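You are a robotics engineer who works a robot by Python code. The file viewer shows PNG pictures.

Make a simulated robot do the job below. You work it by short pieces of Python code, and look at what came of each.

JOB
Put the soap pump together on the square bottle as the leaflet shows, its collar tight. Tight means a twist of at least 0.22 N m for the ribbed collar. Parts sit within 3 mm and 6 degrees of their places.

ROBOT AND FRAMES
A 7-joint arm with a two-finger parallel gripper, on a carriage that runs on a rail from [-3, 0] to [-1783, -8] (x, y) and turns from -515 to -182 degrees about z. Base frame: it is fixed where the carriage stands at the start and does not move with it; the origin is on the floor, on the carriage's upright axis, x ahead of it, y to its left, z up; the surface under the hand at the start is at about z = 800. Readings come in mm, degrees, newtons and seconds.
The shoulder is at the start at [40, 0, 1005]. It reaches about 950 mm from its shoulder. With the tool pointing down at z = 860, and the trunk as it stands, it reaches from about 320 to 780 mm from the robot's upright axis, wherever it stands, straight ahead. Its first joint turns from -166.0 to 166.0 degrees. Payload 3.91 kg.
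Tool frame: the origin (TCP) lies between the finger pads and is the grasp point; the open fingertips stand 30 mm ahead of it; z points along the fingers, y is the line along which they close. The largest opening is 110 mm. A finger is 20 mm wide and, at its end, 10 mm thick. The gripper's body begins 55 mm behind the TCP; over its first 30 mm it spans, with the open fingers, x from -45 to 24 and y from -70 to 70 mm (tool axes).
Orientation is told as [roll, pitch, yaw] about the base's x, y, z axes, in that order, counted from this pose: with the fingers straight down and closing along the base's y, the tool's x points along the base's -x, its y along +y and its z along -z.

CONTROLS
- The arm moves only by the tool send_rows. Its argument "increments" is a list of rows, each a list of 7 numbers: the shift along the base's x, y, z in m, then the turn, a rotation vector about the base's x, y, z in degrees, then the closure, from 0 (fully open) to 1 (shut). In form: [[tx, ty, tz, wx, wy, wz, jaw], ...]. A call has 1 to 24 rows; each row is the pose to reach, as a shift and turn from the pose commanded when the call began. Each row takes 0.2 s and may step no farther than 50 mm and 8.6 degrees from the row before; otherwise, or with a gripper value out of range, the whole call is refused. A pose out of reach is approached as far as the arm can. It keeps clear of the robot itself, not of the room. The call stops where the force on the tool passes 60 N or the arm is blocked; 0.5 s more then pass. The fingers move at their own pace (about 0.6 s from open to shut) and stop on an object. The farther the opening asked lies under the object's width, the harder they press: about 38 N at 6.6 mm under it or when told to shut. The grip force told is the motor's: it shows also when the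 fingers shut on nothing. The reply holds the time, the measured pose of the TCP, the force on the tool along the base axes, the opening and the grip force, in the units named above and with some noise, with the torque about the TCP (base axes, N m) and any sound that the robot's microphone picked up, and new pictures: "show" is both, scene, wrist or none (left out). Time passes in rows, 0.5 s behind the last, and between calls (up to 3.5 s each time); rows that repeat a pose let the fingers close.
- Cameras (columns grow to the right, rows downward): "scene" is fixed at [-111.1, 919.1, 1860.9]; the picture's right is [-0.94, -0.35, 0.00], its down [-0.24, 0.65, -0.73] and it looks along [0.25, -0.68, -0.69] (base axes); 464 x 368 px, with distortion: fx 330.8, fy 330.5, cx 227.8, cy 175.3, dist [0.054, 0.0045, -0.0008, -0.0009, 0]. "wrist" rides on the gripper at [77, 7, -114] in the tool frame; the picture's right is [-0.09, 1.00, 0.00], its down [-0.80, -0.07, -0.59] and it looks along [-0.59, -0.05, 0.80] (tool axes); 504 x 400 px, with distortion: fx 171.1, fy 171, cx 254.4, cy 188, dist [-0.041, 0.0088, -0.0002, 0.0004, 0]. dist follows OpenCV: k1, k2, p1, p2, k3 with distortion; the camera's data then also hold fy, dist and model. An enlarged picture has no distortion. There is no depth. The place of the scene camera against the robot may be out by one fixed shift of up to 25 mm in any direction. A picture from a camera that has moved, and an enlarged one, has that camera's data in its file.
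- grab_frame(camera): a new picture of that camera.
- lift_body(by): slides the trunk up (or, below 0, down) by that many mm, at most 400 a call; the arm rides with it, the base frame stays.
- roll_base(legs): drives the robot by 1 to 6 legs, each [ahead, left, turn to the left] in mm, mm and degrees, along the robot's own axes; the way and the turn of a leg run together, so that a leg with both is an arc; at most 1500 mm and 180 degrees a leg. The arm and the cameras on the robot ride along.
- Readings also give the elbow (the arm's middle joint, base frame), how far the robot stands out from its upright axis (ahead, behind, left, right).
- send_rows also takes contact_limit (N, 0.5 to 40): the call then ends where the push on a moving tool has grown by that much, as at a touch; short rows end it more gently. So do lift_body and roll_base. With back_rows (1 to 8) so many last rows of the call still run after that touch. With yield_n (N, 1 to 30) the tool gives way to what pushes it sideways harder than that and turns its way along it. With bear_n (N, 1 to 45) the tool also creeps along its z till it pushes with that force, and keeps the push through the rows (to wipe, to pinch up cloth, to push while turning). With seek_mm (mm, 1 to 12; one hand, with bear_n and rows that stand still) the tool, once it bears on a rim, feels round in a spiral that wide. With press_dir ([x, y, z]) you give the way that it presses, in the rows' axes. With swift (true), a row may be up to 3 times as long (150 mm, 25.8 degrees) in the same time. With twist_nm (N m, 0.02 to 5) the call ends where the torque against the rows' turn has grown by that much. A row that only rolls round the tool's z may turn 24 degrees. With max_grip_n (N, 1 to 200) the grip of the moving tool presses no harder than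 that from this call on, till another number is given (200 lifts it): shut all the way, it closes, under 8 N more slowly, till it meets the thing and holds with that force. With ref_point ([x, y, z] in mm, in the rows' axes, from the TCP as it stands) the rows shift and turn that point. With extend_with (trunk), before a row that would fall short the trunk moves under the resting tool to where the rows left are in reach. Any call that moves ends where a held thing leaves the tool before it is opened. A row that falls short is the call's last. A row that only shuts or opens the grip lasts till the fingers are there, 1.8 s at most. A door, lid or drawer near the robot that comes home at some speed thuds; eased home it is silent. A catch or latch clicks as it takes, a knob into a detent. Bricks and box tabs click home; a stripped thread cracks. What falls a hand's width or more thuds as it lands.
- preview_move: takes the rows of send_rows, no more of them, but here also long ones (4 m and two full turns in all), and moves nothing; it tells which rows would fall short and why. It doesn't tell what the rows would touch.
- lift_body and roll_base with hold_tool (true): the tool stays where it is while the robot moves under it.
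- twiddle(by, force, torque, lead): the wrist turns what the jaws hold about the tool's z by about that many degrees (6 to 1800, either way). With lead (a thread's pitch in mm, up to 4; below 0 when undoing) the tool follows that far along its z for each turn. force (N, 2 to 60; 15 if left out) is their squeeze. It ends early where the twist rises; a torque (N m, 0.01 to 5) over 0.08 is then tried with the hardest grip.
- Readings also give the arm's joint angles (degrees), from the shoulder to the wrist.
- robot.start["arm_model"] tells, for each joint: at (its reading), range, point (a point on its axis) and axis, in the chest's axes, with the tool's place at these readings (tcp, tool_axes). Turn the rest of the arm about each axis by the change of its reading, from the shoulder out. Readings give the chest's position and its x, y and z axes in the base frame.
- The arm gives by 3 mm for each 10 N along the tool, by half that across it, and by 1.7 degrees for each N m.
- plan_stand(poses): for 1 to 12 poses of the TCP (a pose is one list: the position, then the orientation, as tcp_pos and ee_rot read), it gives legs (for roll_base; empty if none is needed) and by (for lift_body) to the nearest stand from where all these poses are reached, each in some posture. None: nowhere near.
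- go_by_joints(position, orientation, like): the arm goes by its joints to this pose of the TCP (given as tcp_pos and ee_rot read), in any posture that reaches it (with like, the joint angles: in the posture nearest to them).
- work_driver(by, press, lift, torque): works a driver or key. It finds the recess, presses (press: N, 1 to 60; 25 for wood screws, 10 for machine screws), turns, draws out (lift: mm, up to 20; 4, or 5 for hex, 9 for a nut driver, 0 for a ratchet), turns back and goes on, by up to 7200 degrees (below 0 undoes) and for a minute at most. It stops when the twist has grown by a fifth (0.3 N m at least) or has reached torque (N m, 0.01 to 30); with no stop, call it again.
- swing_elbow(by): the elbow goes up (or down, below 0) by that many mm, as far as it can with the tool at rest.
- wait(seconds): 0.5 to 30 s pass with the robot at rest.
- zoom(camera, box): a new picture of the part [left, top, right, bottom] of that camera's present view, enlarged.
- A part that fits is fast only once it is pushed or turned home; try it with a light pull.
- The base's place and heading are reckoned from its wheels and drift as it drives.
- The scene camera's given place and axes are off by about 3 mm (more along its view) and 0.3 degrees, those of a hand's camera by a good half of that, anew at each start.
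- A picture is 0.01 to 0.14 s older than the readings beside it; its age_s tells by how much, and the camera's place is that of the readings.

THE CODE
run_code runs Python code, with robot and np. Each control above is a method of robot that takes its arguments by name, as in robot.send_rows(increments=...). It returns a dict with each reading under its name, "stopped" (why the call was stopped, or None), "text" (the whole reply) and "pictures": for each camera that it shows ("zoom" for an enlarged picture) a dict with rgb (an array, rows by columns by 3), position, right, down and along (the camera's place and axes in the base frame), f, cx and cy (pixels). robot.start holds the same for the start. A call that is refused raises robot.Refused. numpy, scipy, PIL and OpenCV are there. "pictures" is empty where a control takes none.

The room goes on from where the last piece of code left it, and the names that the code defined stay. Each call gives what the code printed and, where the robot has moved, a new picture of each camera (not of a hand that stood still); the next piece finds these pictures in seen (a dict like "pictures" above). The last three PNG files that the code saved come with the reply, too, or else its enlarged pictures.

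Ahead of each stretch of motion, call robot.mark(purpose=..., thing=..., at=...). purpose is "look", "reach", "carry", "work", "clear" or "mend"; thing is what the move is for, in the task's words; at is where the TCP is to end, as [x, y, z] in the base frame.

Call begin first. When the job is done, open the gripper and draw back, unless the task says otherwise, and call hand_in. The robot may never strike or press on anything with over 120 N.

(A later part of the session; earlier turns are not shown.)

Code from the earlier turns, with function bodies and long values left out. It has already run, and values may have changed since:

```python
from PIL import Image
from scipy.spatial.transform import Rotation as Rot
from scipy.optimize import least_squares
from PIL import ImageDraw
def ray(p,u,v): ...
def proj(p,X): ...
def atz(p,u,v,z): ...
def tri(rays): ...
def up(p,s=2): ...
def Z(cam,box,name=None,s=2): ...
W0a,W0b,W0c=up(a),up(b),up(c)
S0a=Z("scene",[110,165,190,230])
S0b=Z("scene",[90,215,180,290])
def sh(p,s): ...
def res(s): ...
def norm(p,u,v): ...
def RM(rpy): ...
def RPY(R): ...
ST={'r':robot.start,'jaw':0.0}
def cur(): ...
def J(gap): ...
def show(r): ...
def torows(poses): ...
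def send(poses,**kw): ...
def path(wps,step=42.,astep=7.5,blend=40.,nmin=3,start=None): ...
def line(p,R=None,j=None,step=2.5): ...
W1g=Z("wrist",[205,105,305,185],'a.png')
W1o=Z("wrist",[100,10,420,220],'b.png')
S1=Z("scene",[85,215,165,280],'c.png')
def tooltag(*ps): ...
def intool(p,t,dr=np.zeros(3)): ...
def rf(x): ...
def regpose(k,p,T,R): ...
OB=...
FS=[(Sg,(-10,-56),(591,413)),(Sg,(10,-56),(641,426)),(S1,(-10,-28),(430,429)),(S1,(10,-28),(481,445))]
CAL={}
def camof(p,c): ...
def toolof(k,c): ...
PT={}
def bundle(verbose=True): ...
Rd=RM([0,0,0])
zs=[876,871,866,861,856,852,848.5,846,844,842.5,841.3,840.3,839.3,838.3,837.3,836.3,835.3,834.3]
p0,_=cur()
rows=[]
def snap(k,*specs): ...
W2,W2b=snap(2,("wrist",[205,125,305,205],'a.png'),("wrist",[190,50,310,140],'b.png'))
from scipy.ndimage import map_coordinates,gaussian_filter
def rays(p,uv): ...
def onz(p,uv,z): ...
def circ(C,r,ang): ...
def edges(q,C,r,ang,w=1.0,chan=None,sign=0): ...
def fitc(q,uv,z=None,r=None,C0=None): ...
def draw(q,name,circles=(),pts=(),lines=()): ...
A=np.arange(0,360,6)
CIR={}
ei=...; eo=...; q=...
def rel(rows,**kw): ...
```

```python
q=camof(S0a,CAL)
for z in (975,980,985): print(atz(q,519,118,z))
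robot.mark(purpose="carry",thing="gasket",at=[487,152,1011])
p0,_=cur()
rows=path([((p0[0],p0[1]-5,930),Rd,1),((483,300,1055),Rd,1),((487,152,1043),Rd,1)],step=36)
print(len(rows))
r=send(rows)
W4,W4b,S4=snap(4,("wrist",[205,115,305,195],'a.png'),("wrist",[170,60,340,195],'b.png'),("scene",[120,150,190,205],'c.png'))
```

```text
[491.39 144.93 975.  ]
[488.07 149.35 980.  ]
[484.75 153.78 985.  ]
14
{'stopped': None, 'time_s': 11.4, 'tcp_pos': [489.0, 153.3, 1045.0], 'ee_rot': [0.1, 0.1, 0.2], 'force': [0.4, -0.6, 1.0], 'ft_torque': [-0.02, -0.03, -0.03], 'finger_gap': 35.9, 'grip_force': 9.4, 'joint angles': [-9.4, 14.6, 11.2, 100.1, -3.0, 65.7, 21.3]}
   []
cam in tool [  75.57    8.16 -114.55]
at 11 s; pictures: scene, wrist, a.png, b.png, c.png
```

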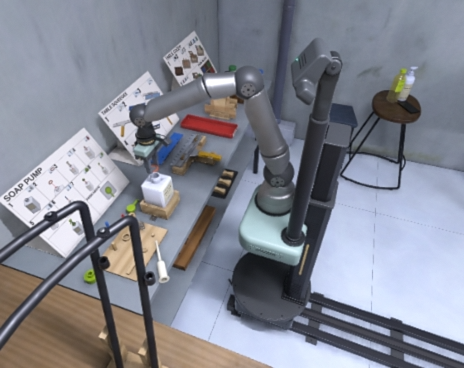

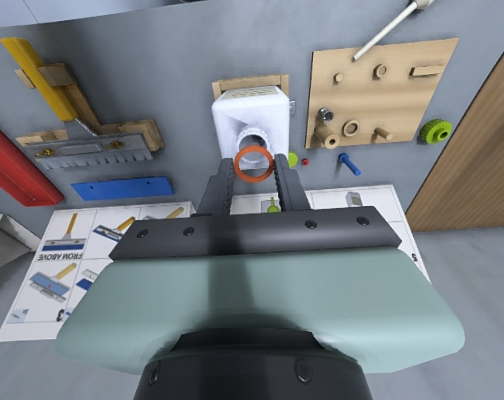

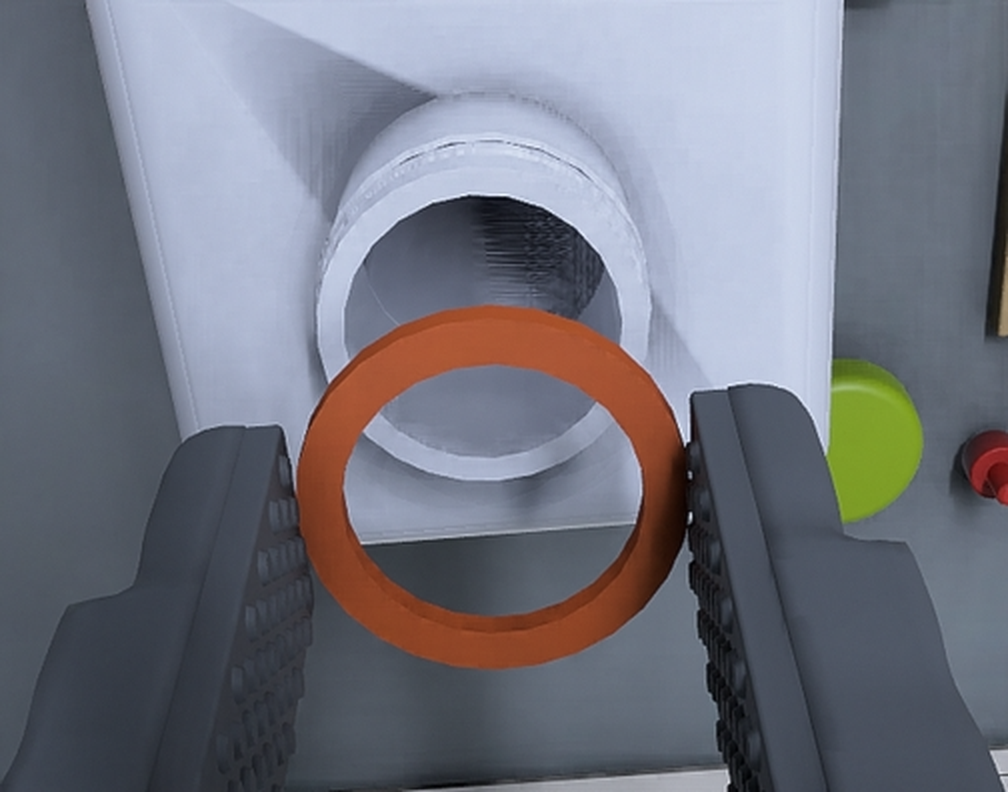

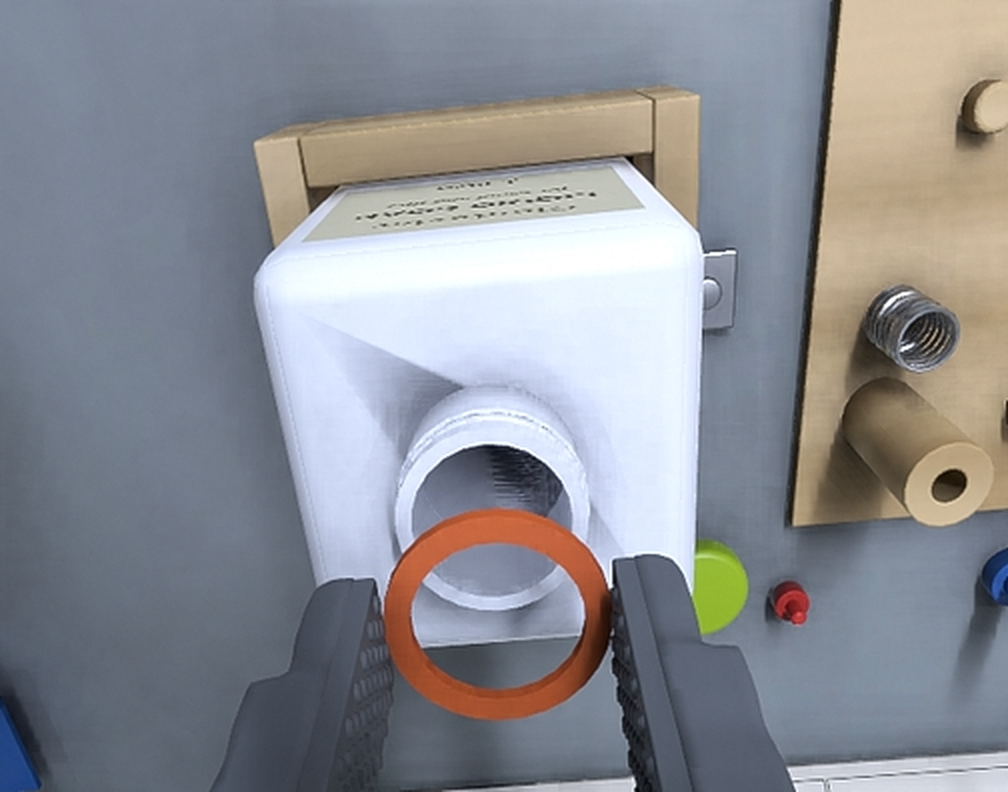

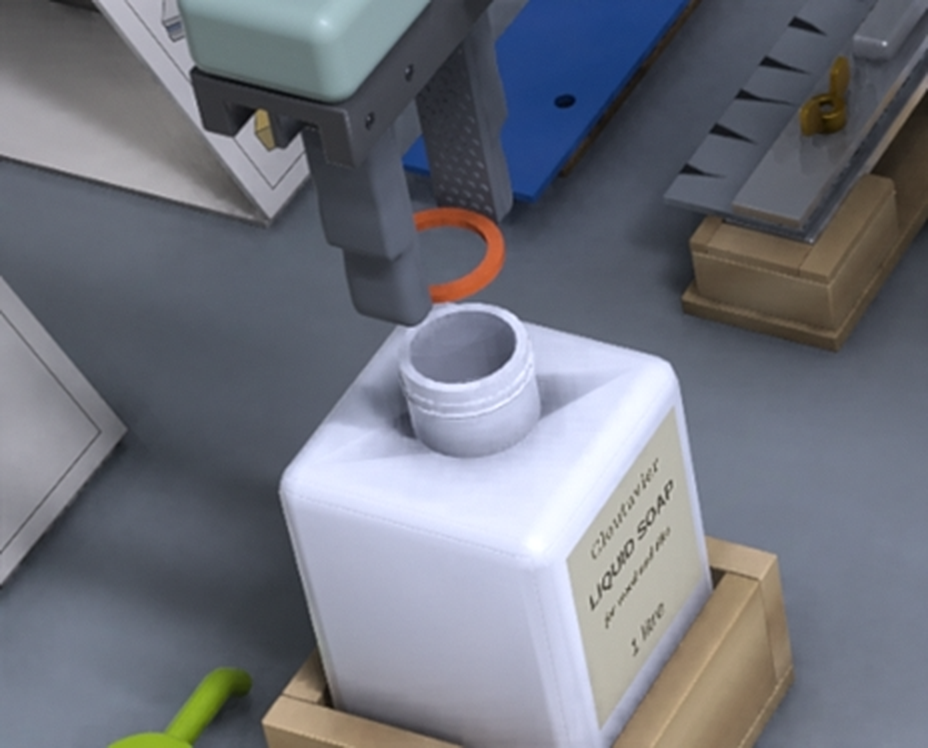

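```python
def ZZ(k,cam,box,name=None):
    p=Z(cam,box,name);p['k']=k;return p
W4c=ZZ(4,"wrist",[282,105,372,180],'a.png')
W4d=ZZ(4,"wrist",[368,95,462,165],'b.png')
W4e=ZZ(4,"wrist",[325,0,465,100],'c.png')
```

```text
at 11 s; pictures: a.png, b.png, c.png
```

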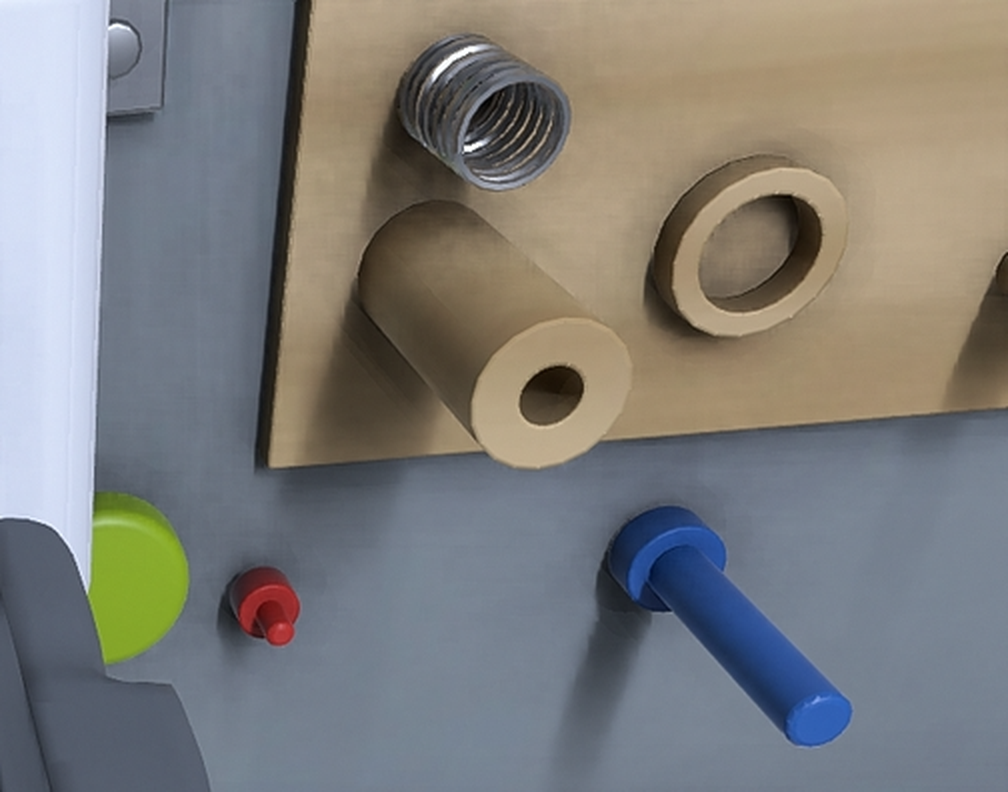

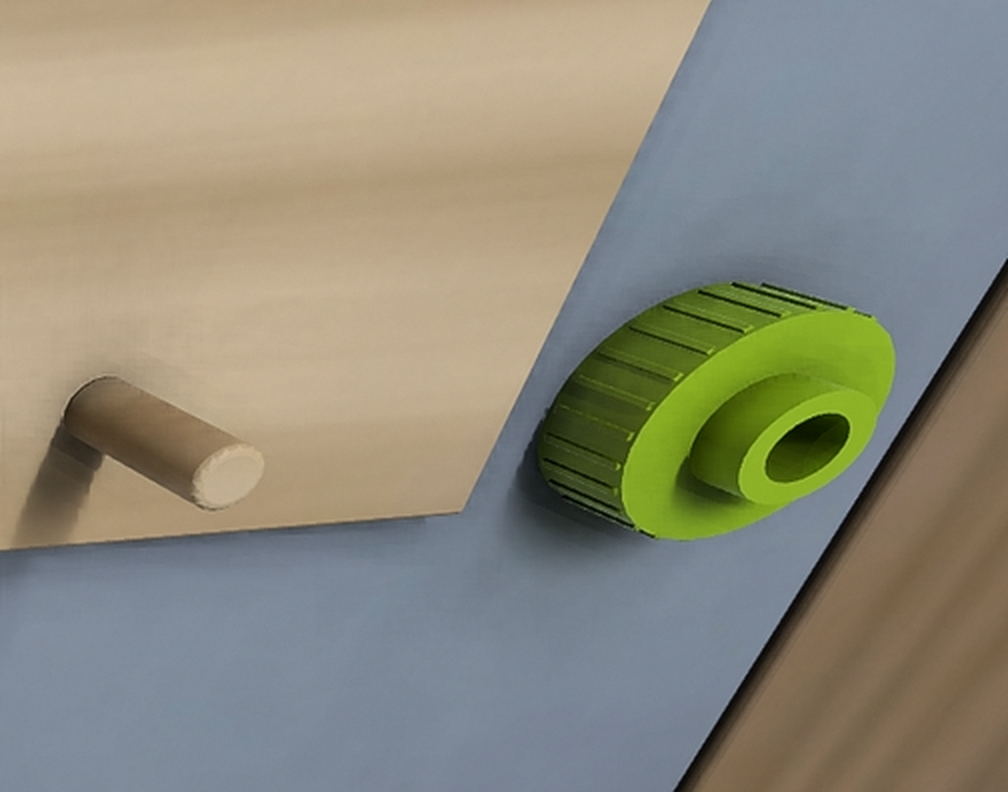

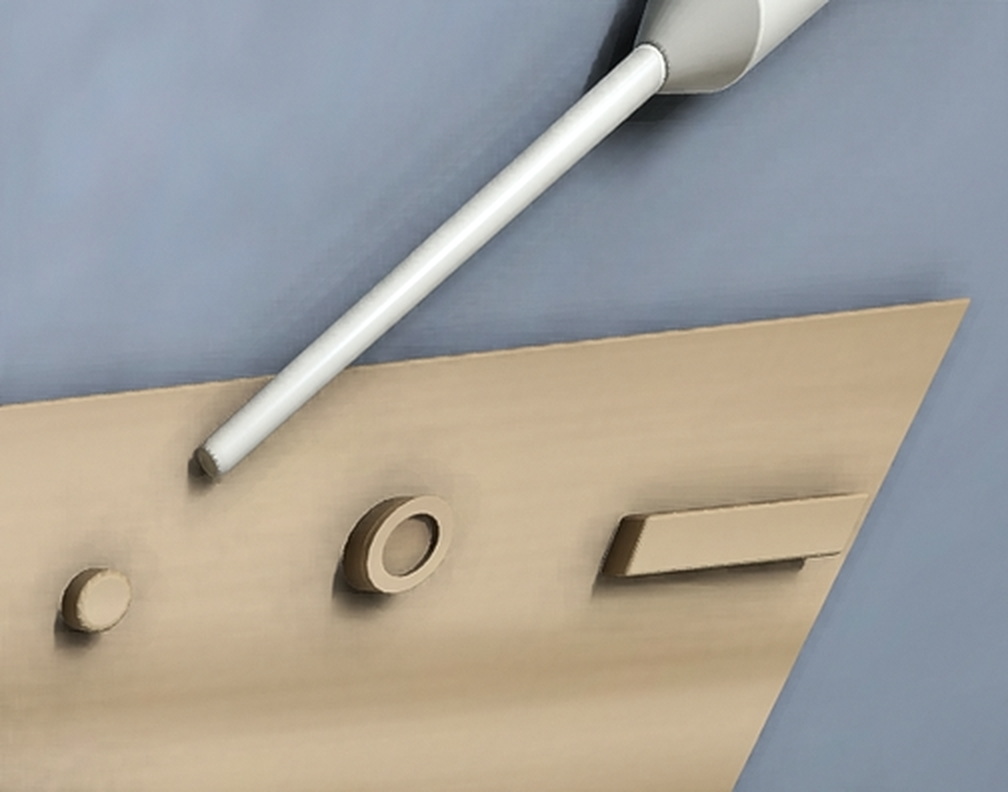

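```python
OB['red'].append((W4c,280,634));OB['blue'].append((W4c,819,720));OB['post'].append((W4c,552,396));OB['ring'].append((W4c,760,253))
OB['spring'].append((W4c,515,131));OB['peg'].append((W4d,229,477));OB['collar'].append((W4d,808,448));OB['smring'].append((W4e,411,545))
OB['bcorner'].append((W4e,969,298));OB['bcorner'].append((W2b,822,194))
OB['bc3']=[(W0a,408,451),(W4c,270,467)]
OB['barA'].append((W2,112,192));OB['barB'].append((W2,713,138))
OB['tubetip']=[(W4e,208,461),(S0b,667,261),(W0c,182,715)]
OB['hNL'].append((W4b,700,97))
# neck rim, inner edge
def center_px(q,e,z):
    x,m=fitc(q,e,z);return tuple(proj(q,np.r_[x[:2],z])[0]),x,m
q=camof(W4,CAL);C=atz(q,483,322,981)
angs=np.r_[np.arange(100,262,5),np.arange(-40,41,5)]
e=edges(q,C,15.6,angs,1.2,[1,1,1],1);uvW,x,m=center_px(q,e,981);print(x,m);eW=e
draw(q,'a.png',pts=[e])
obsn=[(W4,*uvW)]
for p,uv in ((S4,(463,346)),(S0a,(519,120))):
    q=camof(p,CAL);C=atz(q,*uv,981);e=edges(q,C,15.6,A,1.5,[1,1,1],1);uv,x,m=center_px(q,e,981);print(x,m);obsn.append((p,*uv))
    if p is S4: draw(q,'b.png',pts=[e]);eS=e
OB['neck']=obsn
OB['gasket']=[(p,*center_px(camof(p,CAL),e,811)[0]) for p,e,n in CIR['gasket'] if n=='go']+[(S0b,343,512),(S1,438,590)]
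FS.append((S4,(-10,-19),(440,204)));FS.pop()
bundle()
```

```text
[487.61 152.98  15.54] 0.02628670492467844
[486.98 151.39  15.32] 0.05942546898888246
[487.12 151.37  15.3 ] 0.03624419680669089
{'st': array([15.58,  8.39, -2.61]), 'sr': array([-0.08, -0.11, -0.17]), 'wt': array([  77.86,    7.08, -113.12]), 'wr': array([-0.05,  0.02, -0.03]), 'tip': np.float64(28.061951798176686), 'e': np.float64(1.0653415306625758), 'dp': {0: array([ 0.17,  0.4 ,  0.08,  0.03, -0.  , -0.01]), 1: array([-0.13,  0.65,  0.02,  0.  , -0.  ,  0.07]), 2: array([ 0.18, -0.4 ,  0.36, -0.01,  0.  ,  0.02]), 3: array([ 0.,  0.,  0.,  0., -0., -0.]), 4: array([-0.24, -0.68, -0.63, -0.03,  0.  , -0.02])}}
rms 0.6885413710241194
screw [485.38 223.04 811.68] [2.5, 1.2, 0.5, 0.7]
red [601.95 259.86 824.93] [0.2, 0.4, 0.2]
head [583.22 221.99 832.61] [1.3, 1.0]
blue [599.13 346.57 876.77] [0.7, 0.4, 0.1]
peg [540.16 402.73 851.27] [0.7, 1.4, 0.6]
ring [530.18 344.63 819.15] [2.4, 0.6, 0.8, 0.3]
smring [435.13 372.17 820.82] [1.9, 1.1, 1.6, 0.8, 1.3]
gasket [473.31 456.61 812.68] [0.3, 0.4, 0.1, 0.5, 0.2]
collar [550.83 525.05 834.27] [0.2, 1.3, 0.8, 3.4, 0.5]
spring [497.34 284.77 842.97] [3.8, 1.3, 3.9, 1.0]
post [530.67 284.57 877.57] [0.9, 1.6, 0.1, 0.6]
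bcorner [400.44 487.09 809.42] [3.0, 3.6, 0.8, 2.5, 0.7]
bcorner2 [401.32 257.37 809.77] [1.6, 0.5]
barA [445.89 427.93 818.65] [0.4, 0.8, 0.5]
barB [445.26 477.45 819.01] [3.1, 0.7, 1.5, 1.7, 0.5]
hNL [428.76 210.02 857.81] [1.0, 0.5, 0.6]
hFL [543.76 210.73 859.97] [1.8, 0.5, 0.5]
lab [441.16 186.39 942.98] [0.0, 0.0]
bc3 [570.29 258.43 810.06] [0.4, 0.3]
tubetip [415.48 323.24 814.86] [1.8, 2.0, 2.7]
neck [486.85 152.31 981.65] [0.1, 0.0, 0.3]
at 11 s; pictures: a.png, b.png
```

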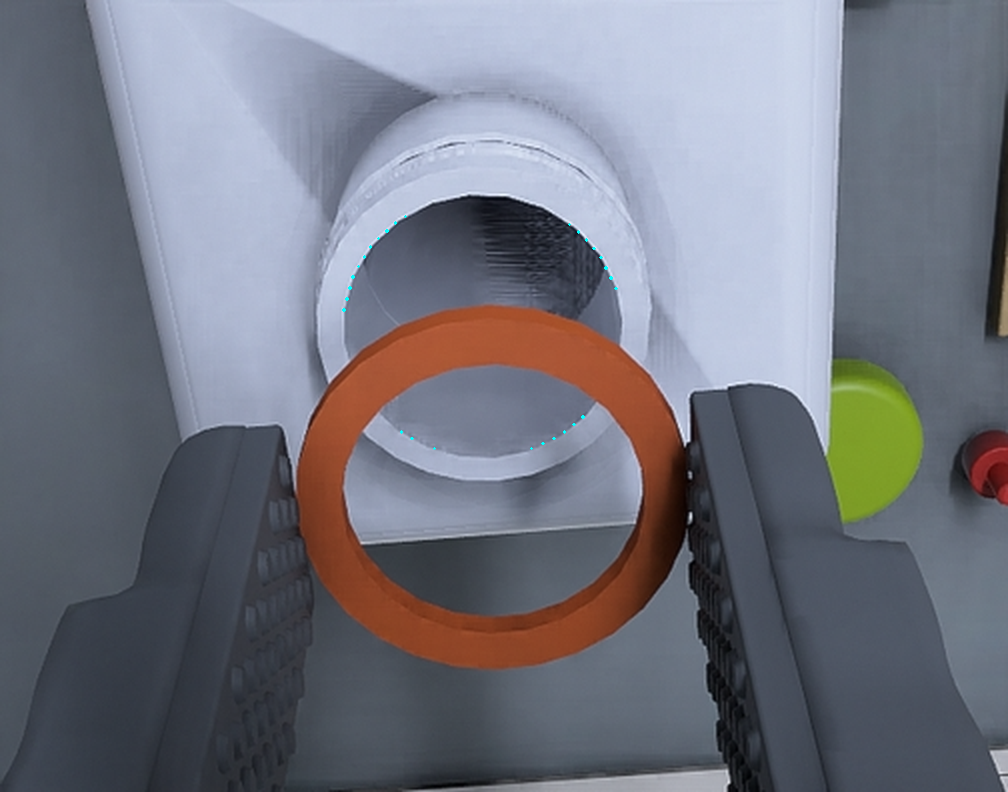

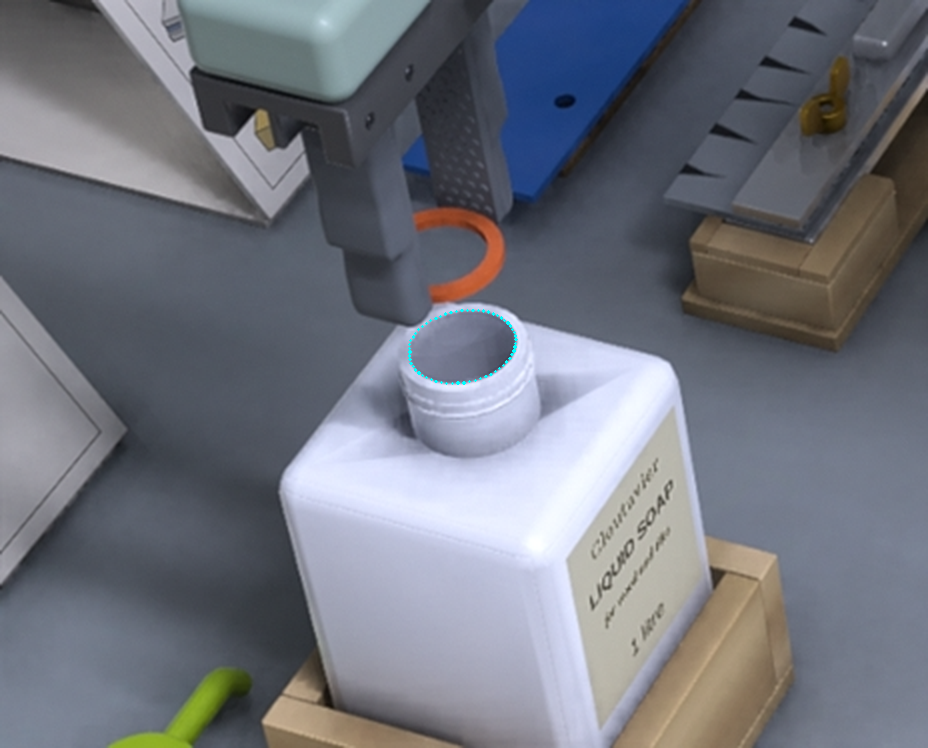

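```python
q=camof(W4,CAL);T4,R4=toolof(4,CAL)
zg=T4[2]-28.1+2.5;C=atz(q,493,495,zg)
ei=edges(q,C,14.2,np.arange(100,262,5),.9,[1,-.75,0],1);eo=edges(q,C,18.5,np.arange(-60,61,5),.9,[1,-.75,0],-1)
print(fitc(q,ei,zg),fitc(q,eo,zg),T4,RPY(R4))
def rs(x): return np.r_[np.linalg.norm(onz(q,ei,zg)[:,:2]-x,axis=1)-14.15,np.linalg.norm(onz(q,eo,zg)[:,:2]-x,axis=1)-18.5]
g=least_squares(rs,C[:2]).x;print(g)
d=PT['neck']-np.r_[g,T4[2]-28.1];print(d)
dz=[-4,-9,-14,-19,-23.5,-27,-29.5,-31.2,-32.4,-33.3,-34.1,-34.9,-35.7,-36.5,-37.3]
dz=np.array(dz)+(d[2]+34.7)*np.linspace(0,1,len(dz))**.3
rows=[(d[0]*min(1,(i+1)/4),d[1]*min(1,(i+1)/4),z,0,0,0,1.) for i,z in enumerate(dz)]
r=rel(rows,contact_limit=2)
W5,S5=snap(5,("wrist",[205,115,305,195],'a.png'),("scene",[125,155,185,203],'b.png'))
```

```text
(array([488.05, 153.35,  14.06]), np.float64(0.08795131630645692)) (array([488.58, 153.16,  18.2 ]), np.float64(0.02589620490984501)) [ 489.35  153.39 1044.48] [0.08 0.12 0.21]
[488.12 153.3 ]
[ -1.26  -0.99 -34.73]
{'stopped': "stopped in row 13: the force on the tool changed by as much as was asked; the commanded pose now lies on the row's line, as far along as the tool got", 'time_s': 14.6, 'tcp_pos': [487.6, 151.2, 1010.4], 'ee_rot': [0.0, 0.1, 0.2], 'force': [0.8, 0.4, 0.1], 'ft_torque': [0.02, -0.03, -0.02], 'finger_gap': 35.9, 'grip_force': 9.8, 'joint angles': [-9.6, 16.2, 11.0, 103.7, -3.4, 60.5, 21.6]}
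   []
cam in tool [  76.28    6.97 -114.07]
at 15 s; pictures: scene, wrist, a.png, b.png
```

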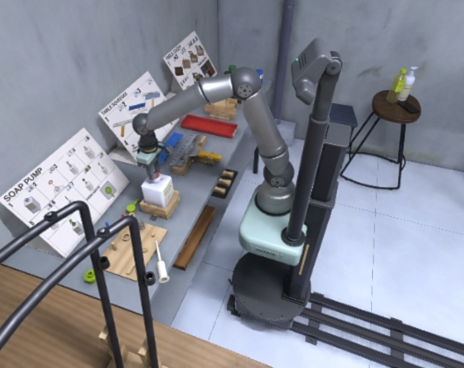

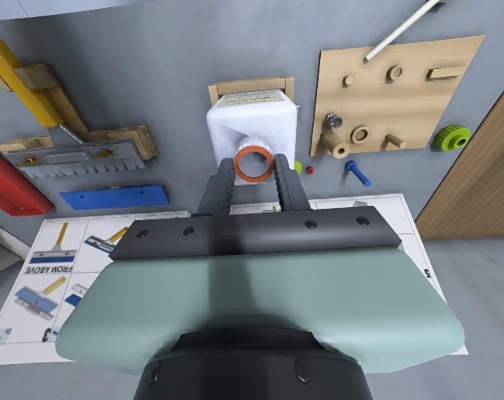

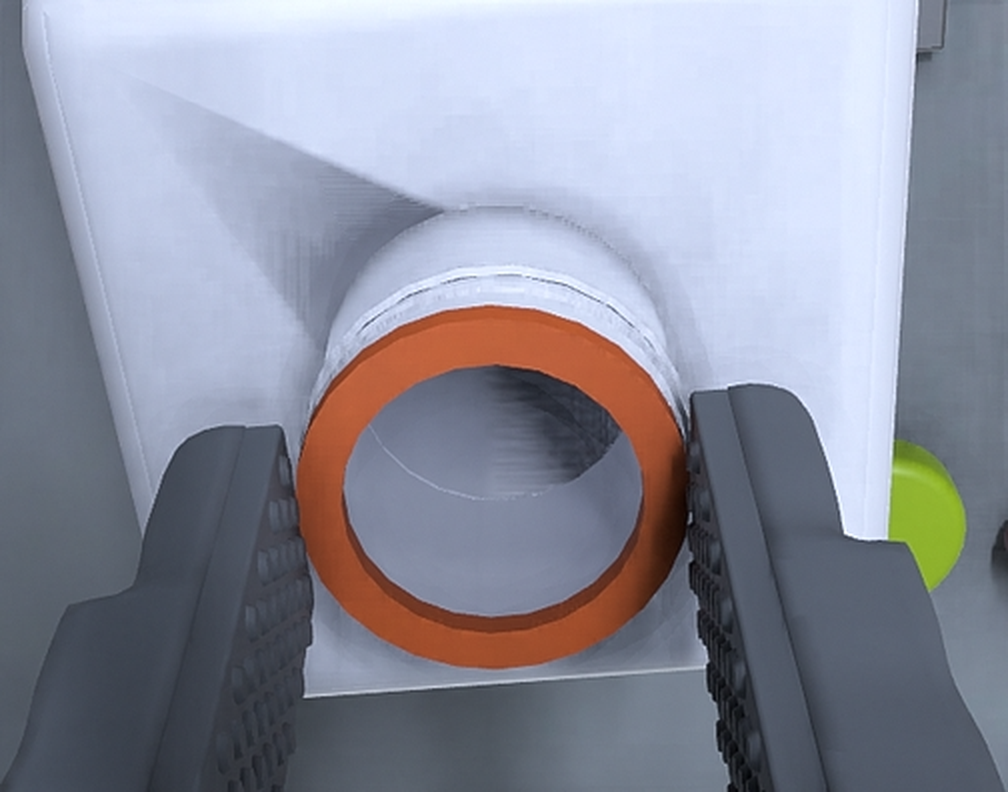

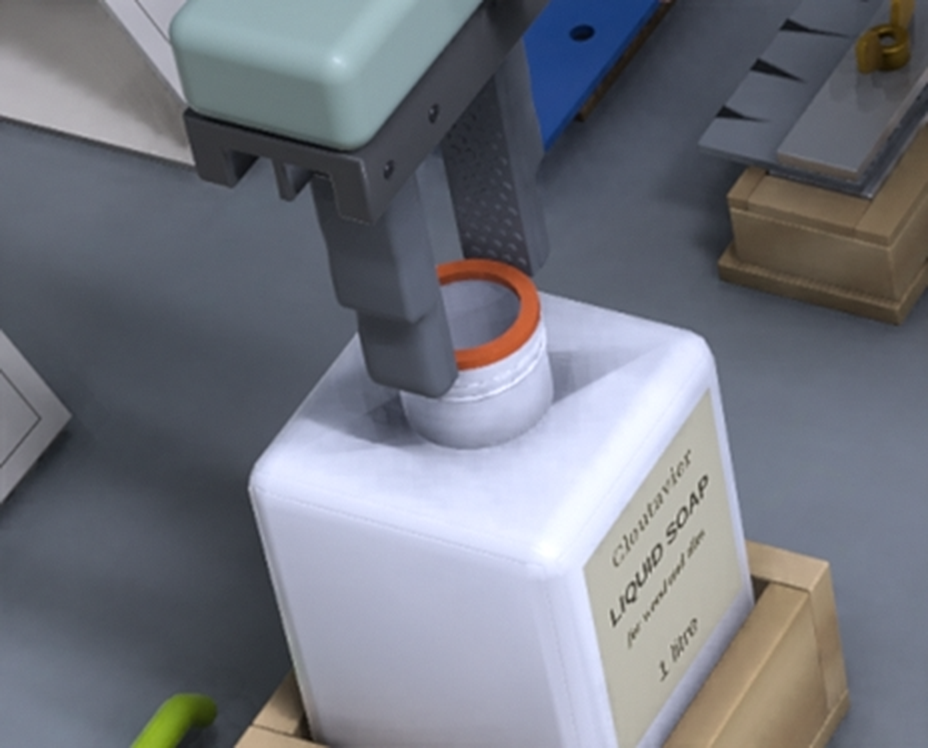

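```python
def TR(*obs): return tri([ray(camof(p,CAL),u,v) for p,u,v in obs])
print('root',TR((S0b,709,458),(W0c,459,441),(W4e,655,66),(W1o,188,82)))
print('ftop',TR((S0b,749,644),(W0c,742,160)))
S5b=ZZ(5,"scene",[135,232,195,290],'c.png')
tip=PT['tubetip'];ft=TR((S0b,749,644),(W0c,742,160))[0]
def bodymodel(q,ft,a,name,L=169.):
    # a: unit vector from tip to flange
    u=np.cross(a,[0,0,1.]) if abs(a[2])<.9 else np.cross(a,[1.,0,0]);u/=np.linalg.norm(u);v=np.cross(a,u);th=np.radians(np.arange(0,360,8))
    pts=[proj(q,ft-a*s+r*(np.outer(np.cos(th),u)+np.outer(np.sin(th),v))) for s,r in ((0,18.7),(3,18.7),(0,10.3),(3,13.6),(67,13.6),(78,4.5),(L,4.5))]
    im=Image.fromarray(q['rgb'].copy());d=ImageDraw.Draw(im)
    for uv in pts:
        for x,y in uv:d.ellipse([x-1,y-1,x+1,y+1],fill=(255,0,0))
    im.save(name)
a=ft-tip;L=np.linalg.norm(a);a/=L;print(L,a)
bodymodel(camof(W0c,CAL),ft,a,'a.png',L);bodymodel(camof(S5b,CAL),ft,a,'c.png',L)
```

```text
root (array([359.12, 394.06, 817.05]), [np.float64(0.4868590965727777), np.float64(0.10295832978958225), np.float64(0.4352673578261446), np.float64(0.5899462497791057)])
ftop (array([310.66, 454.8 , 816.97]), [np.float64(0.2948282155061953), np.float64(0.2948282155061945)])
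168.23036798205703 [-0.62  0.78  0.01]
at 15 s; pictures: a.png, c.png
```

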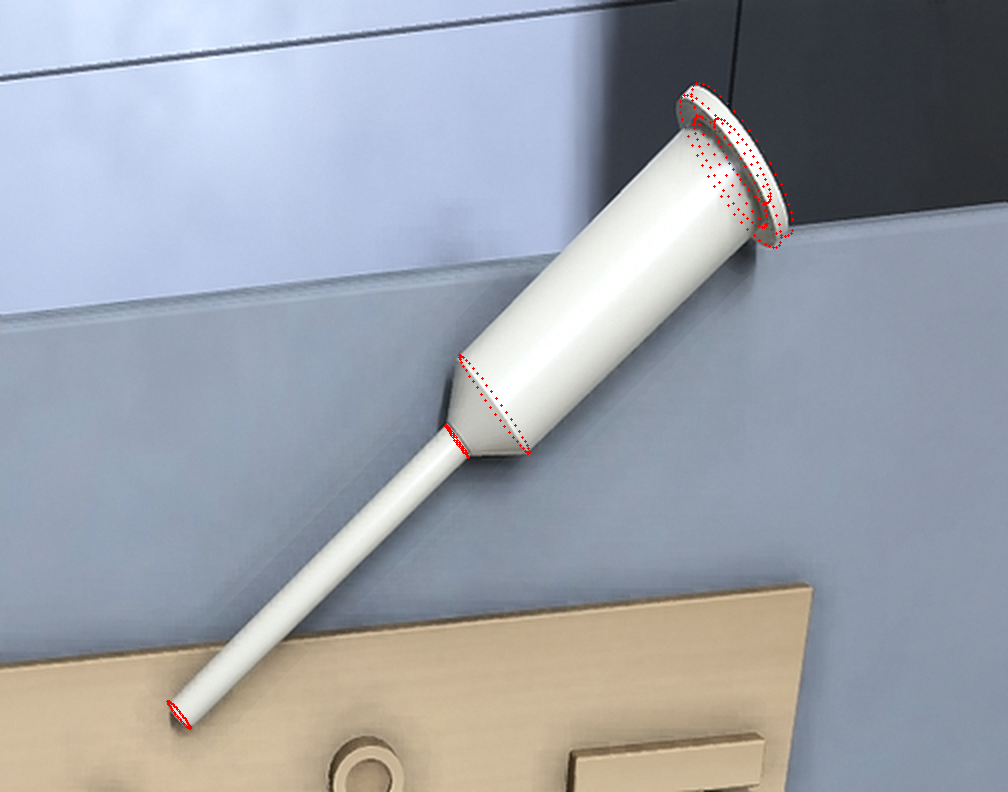

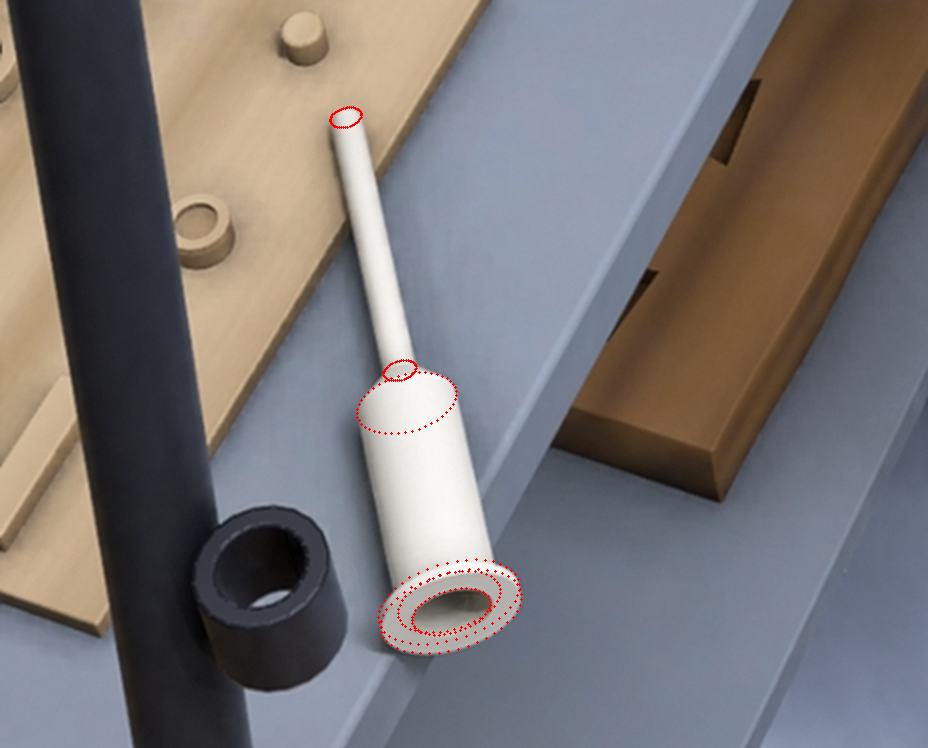

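```python
AM=robot.start['arm_model'];CH=np.array(robot.start['chest position'])
def FK(qj,ch=CH):
    M=np.eye(4);pts=[]
    for i in range(7):
        p=np.array(AM['point'][i]);ax=np.array(AM['axis'][i]);ax=ax/np.linalg.norm(ax)
        pts.append((M@np.r_[p,1])[:3]+ch)
        Rr=Rot.from_rotvec(ax*np.radians(qj[i]-AM['at'][i])).as_matrix();Mi=np.eye(4);Mi[:3,:3]=Rr;Mi[:3,3]=p-Rr@p;M=M@Mi
    return (M@np.r_[AM['tcp'],1])[:3]+ch,M[:3,:3]@np.array(AM['tool_axes']).T,np.array(pts)
lim=np.array(AM['range'])
def IK(p,R,q0):
    def rs(q):
        P,Rr,_=FK(q);return np.r_[P-p,Rot.from_matrix(Rr@R.T).as_rotvec(degrees=True)*5,(q-q0)*.02]
    f=least_squares(rs,np.clip(q0,lim[:,0]+.1,lim[:,1]-.1),bounds=(lim[:,0],lim[:,1]));return f.x,np.linalg.norm(f.fun[:6])
print(FK(ST['r']['joint angles'])[0],ST['r']['tcp_pos'])
azb=np.degrees(np.arctan2(a[1],a[0]));Rg=RM([0,0,azb-180]);Pg=ft-a*15.5;Pg[2]=832.6;print(azb,Pg)
def Rh(psi):
    z=np.array([np.cos(np.radians(psi)),np.sin(np.radians(psi)),0]);x=np.array([0,0,1.]);return np.stack([x,np.cross(z,x),z],1)
N=PT['neck'].copy()
for psi in (100,85,70,50):
    R=Rh(psi);Pn=N-R[:,2]*17
    w=[(Pg+[0,0,200],Rg,0),(Pg,Rg,0),(Pg+[0,0,120],Rg,0),(np.r_[Pn[:2],1155],R,0),(np.r_[Pn[:2],997],R,0)]
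    print(psi,robot.preview_move(increments=torows(w))['text'],np.degrees(Rot.from_matrix(R@Rg.T).magnitude()))
    qj=np.array(ST['r']['joint angles']);pp,RR=cur()
    for P_,R_,_ in w:
        rv=Rot.from_matrix(R_@RR.T).as_rotvec()
        for t in np.linspace(.125,1,8): qj,e=IK(pp+(P_-pp)*t,Rot.from_rotvec(rv*t).as_matrix()@RR,qj)
        pp,RR=P_,R_;print('   ',qj.round(0),round(e,1),FK(qj)[2][3].round(0))
```

```text
[ 487.64  151.77 1009.61] [487.6, 151.2, 1010.4]
128.54505446414828 [320.32 442.68 832.6 ]
100 every row is in reach 93.48453847317941
    [-47.  23.  14.  91.  -6.  67. 114.] 0.0 [ 156.  137. 1342.]
    [-50.  38.  11. 102. -10.  41. 117.] 0.0 [ 205.  203. 1283.]
    [-48.  27.  13.  97.  -7.  56. 115.] 0.0 [ 173.  158. 1326.]
    [ 16.  23.  11. 105.  77. 101.  52.] 0.0 [ 216.  -44. 1341.]
    [ 15.  38.   9. 110.  72.  95.  33.] 0.0 [ 299.  -63. 1279.]
85 every row is in reach 97.90804188434818
    [-47.  23.  14.  91.  -6.  67. 114.] 0.0 [ 156.  137. 1342.]
    [-50.  38.  11. 102. -10.  41. 117.] 0.0 [ 205.  203. 1283.]
    [-48.  27.  13.  97.  -7.  56. 115.] 0.0 [ 173.  158. 1326.]
    [ 13.  15.   4. 116.  87.  92.  49.] 0.0 [ 173.  -28. 1362.]
    [ 12.  33.   4. 121.  85.  90.  26.] 0.0 [ 275.  -49. 1303.]
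70 every row is in reach 103.83260367645266
    [-47.  23.  14.  91.  -6.  67. 114.] 0.0 [ 156.  137. 1342.]
    [-50.  38.  11. 102. -10.  41. 117.] 0.0 [ 205.  203. 1283.]
    [-48.  27.  13.  97.  -7.  56. 115.] 0.0 [ 173.  158. 1326.]
    [  7.   8.  -2. 126.  98.  82.  46.] 0.0 [ 128.  -12. 1377.]
    [  7.  28.  -2. 131. 101.  87.  20.] 0.0 [ 253.  -28. 1321.]
50 every row is in reach 113.62203025390944
    [-47.  23.  14.  91.  -6.  67. 114.] 0.0 [ 156.  137. 1342.]
    [-50.  38.  11. 102. -10.  41. 117.] 0.0 [ 205.  203. 1283.]
    [-48.  27.  13.  97.  -7.  56. 115.] 0.0 [ 173.  158. 1326.]
    [ -5.  -2.  -8. 138. 118.  65.  38.] 0.0 [  66.   -4. 1386.]
    [ -4.  23.  -7. 144. 127.  84.  12.] 0.0 [ 227.    6. 1339.]
at 15 s; pictures: scene, wrist
```

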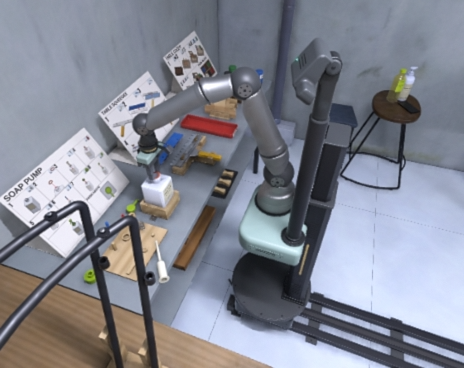

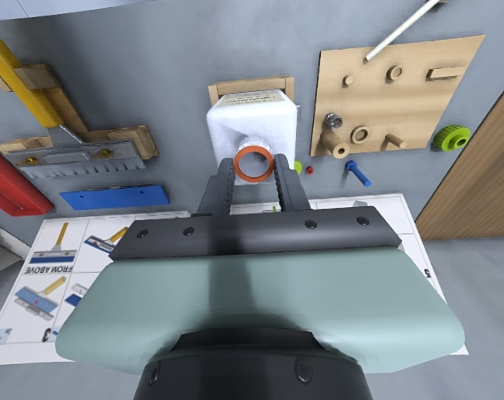

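```python
robot.mark(purpose="clear",thing="gasket",at=[487,152,1050])
r=rel([(0,0,0,0,0,0,J(40)),(0,0,0,0,0,0,J(46)),(0,0,1,0,0,0,J(48)),(0,0,8,0,0,0,J(48)),(0,0,22,0,0,0,J(48))])
W6,=snap(6,("wrist",[205,105,305,185],'a.png'))
robot.mark(purpose="reach",thing="pump body",at=list(map(float,Pg)))
rows=path([((470,185,1060),RM([0,0,-5]),J(48)),((Pg[0]+10,Pg[1]-15,980),Rg,J(48)),((Pg[0],Pg[1],878),Rg,J(48))])
r=send(rows)
W7,W7b,S7=snap(7,("wrist",[195,95,315,190],'b.png'),("wrist",[170,80,340,215],None),("scene",[128,160,188,208],'c.png'))
```

```text
{'stopped': None, 'time_s': 16.5, 'tcp_pos': [486.6, 151.9, 1032.5], 'ee_rot': [0.0, 0.1, 0.2], 'force': [0.4, 1.0, 1.0], 'ft_torque': [-0.01, -0.01, 0.0], 'finger_gap': 47.8, 'grip_force': 0.0, 'joint angles': [-9.4, 14.9, 11.0, 101.7, -3.1, 63.7, 21.2]}
   []
cam in tool [  75.48    6.26 -115.67]
{'stopped': None, 'time_s': 19.5, 'tcp_pos': [320.6, 443.9, 875.1], 'ee_rot': [0.1, -0.4, -51.5], 'force': [0.2, -0.8, -0.4], 'ft_torque': [-0.01, -0.01, 0.02], 'finger_gap': 47.8, 'grip_force': 0.1, 'joint angles': [-49.5, 33.6, 11.1, 100.7, -9.1, 46.6, 116.6]}
   []
cam in tool [  77.33    7.03 -115.23]
at 20 s; pictures: scene, wrist, a.png, b.png, c.png
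```

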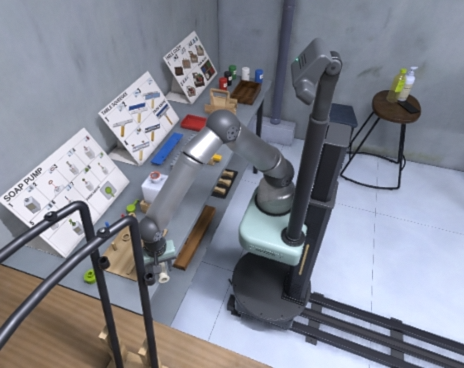

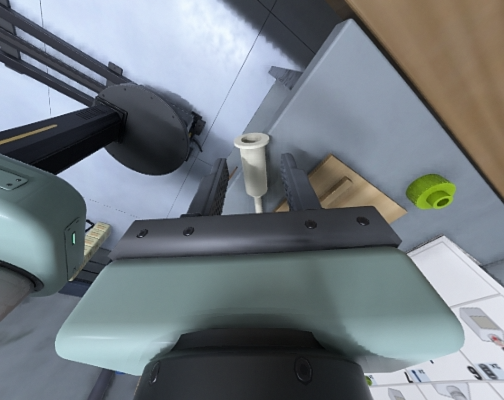

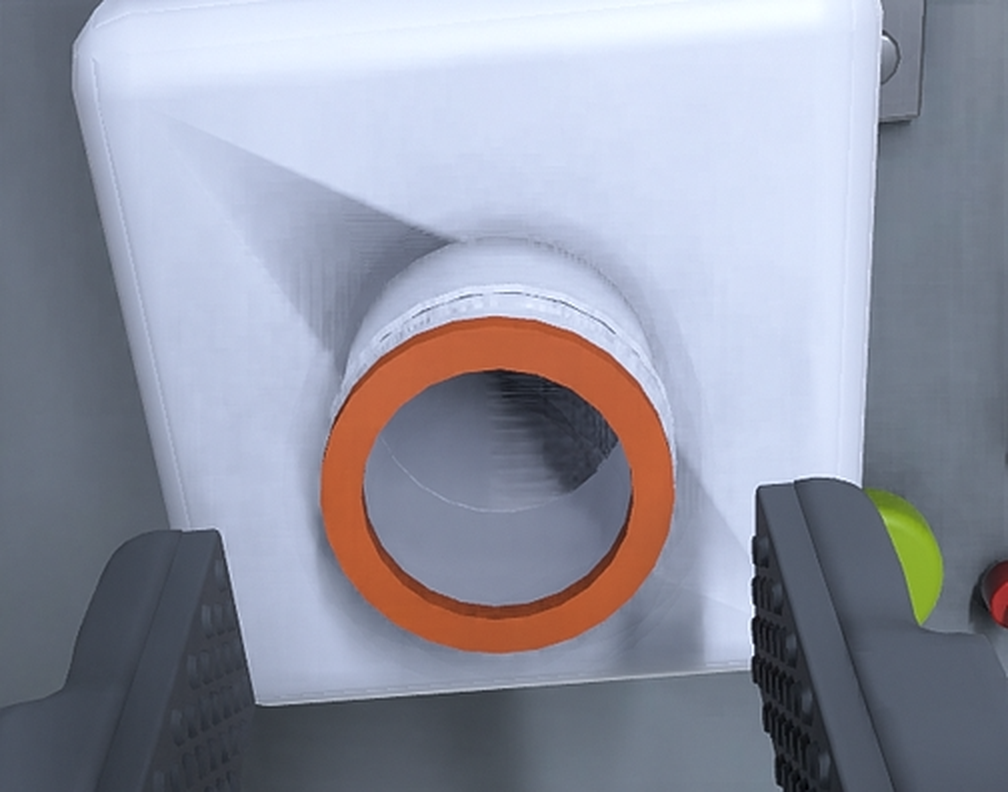

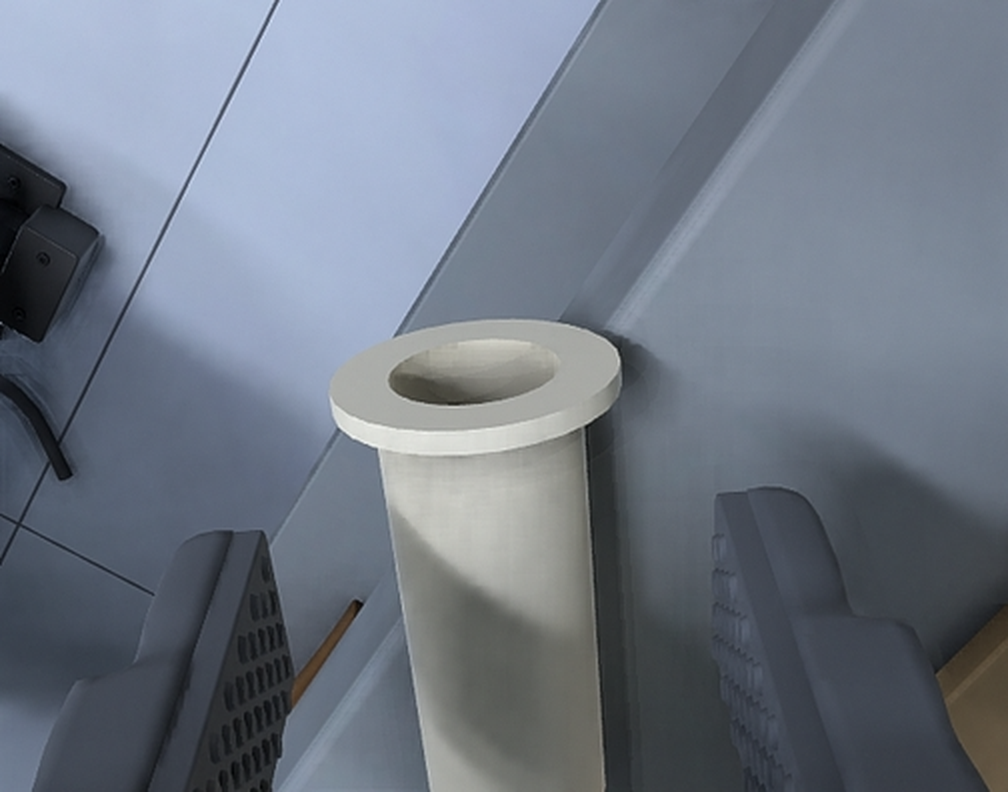

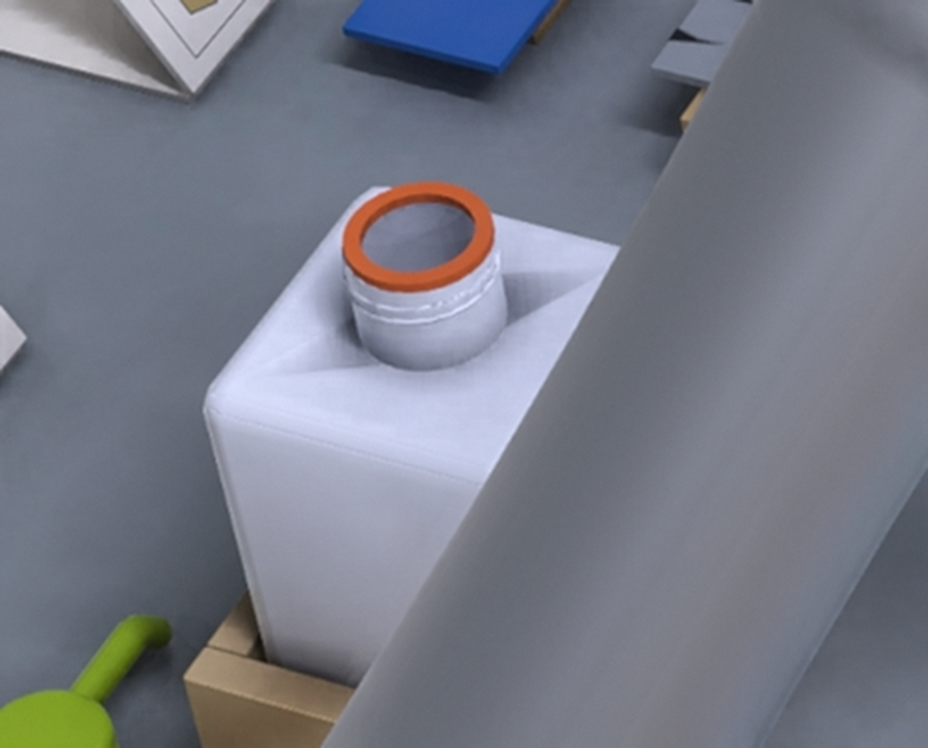

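```python
def frame(a):
    a=np.array(a)/np.linalg.norm(a);u=np.cross([0,1.,0],a) if abs(a[2])>.9 else np.cross([0,0,1.],a);u/=np.linalg.norm(u);return np.stack([u,np.cross(a,u),a],1)
def inframe(q,O,M):
    q=dict(q);q['position']=M.T@(np.array(q['position'])-O)
    for k in('right','down','along'):q[k]=M.T@np.array(q[k])
    return q
def lineedges(q,A_,B_,n=15,w=8):
    im=gaussian_filter(q['rgb'].astype(float),(1,1,0));A_,B_=np.array(A_,float),np.array(B_,float);t=(B_-A_)/np.linalg.norm(B_-A_);nn=np.array([-t[1],t[0]]);out=[]
    for s in np.linspace(0,1,n):
        uv=A_+(B_-A_)*s+np.outer(np.linspace(-w,w,8*w+1),nn)
        v=np.stack([map_coordinates(im[...,c],[uv[:,1],uv[:,0]],order=3,prefilter=False) for c in range(3)],1)
        out.append(uv[np.argmax(np.linalg.norm(np.gradient(v,axis=0),axis=1))])
    return np.array(out)
def axdist(q,uv,O,a):
    o,d=rays(q,uv);n=np.cross(d,a);n/=np.linalg.norm(n,axis=1)[:,None];return abs(n@(O-o))
q=camof(W7,CAL);T7,R7=toolof(7,CAL)
fl=np.array([(330,398),(345,368),(400,335),(480,320),(560,322),(605,338),(621,360),(600,395),(540,418),(460,431),(390,430),(345,416)],float)
bo=np.array([(388,381),(420,352),(480,339),(540,345),(560,362),(530,391),(470,405),(415,402)],float)
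sil=np.r_[lineedges(q,(380,455),(426,780)),lineedges(q,(586,435),(604,780))]
q0=camof(W0c,CAL);sil0=np.r_[lineedges(q0,(465,352),(672,138)),lineedges(q0,(535,445),(740,246))]
qs=camof(S5b,CAL);sils=np.r_[lineedges(qs,(361,430),(391,570)),lineedges(qs,(460,410),(491,550))]
def rs(x):
    O=x[:3];aa=np.array([np.cos(x[3])*np.cos(x[4]),np.sin(x[3])*np.cos(x[4]),np.sin(x[4])]);qq=inframe(q,O,frame(aa))
    return np.r_[(np.linalg.norm(onz(qq,fl,0)[:,:2],axis=1)-x[5])/.3,(np.linalg.norm(onz(qq,bo,0)[:,:2],axis=1)-x[6])/.3,(axdist(q,sil,O,aa)-x[7])/.1,(axdist(q0,sil0,O,aa)-x[7])/1.5,(axdist(qs,sils,O,aa)-x[7])/1.5,(x[7]-13.6)/.1,(O[2]-816.5)/.7,(x[4]-.012)/.005]
f=least_squares(rs,np.r_[ft,np.radians(azb),0.01,18.7,10.5,13.6],loss='soft_l1');x=f.x
ft7=x[:3];a7=np.array([np.cos(x[3])*np.cos(x[4]),np.sin(x[3])*np.cos(x[4]),np.sin(x[4])])
print(ft7,np.degrees(x[3:5]),x[5:],np.sqrt(np.mean(f.fun**2)));print(T7,RPY(R7),R7.T@(ft7-T7),R7.T@a7)
bodymodel(q,ft7,a7,'a.png')
```

```text
[310.84 454.13 816.02] [128.74   0.43] [18.49 10.91 13.51] 0.4800444663379283
[320.6  444.24 875.57] [  0.15  -0.41 -51.51] [14.24 -1.64 59.44] [ 1.   -0.   -0.01]
at 20 s; pictures: a.png
```

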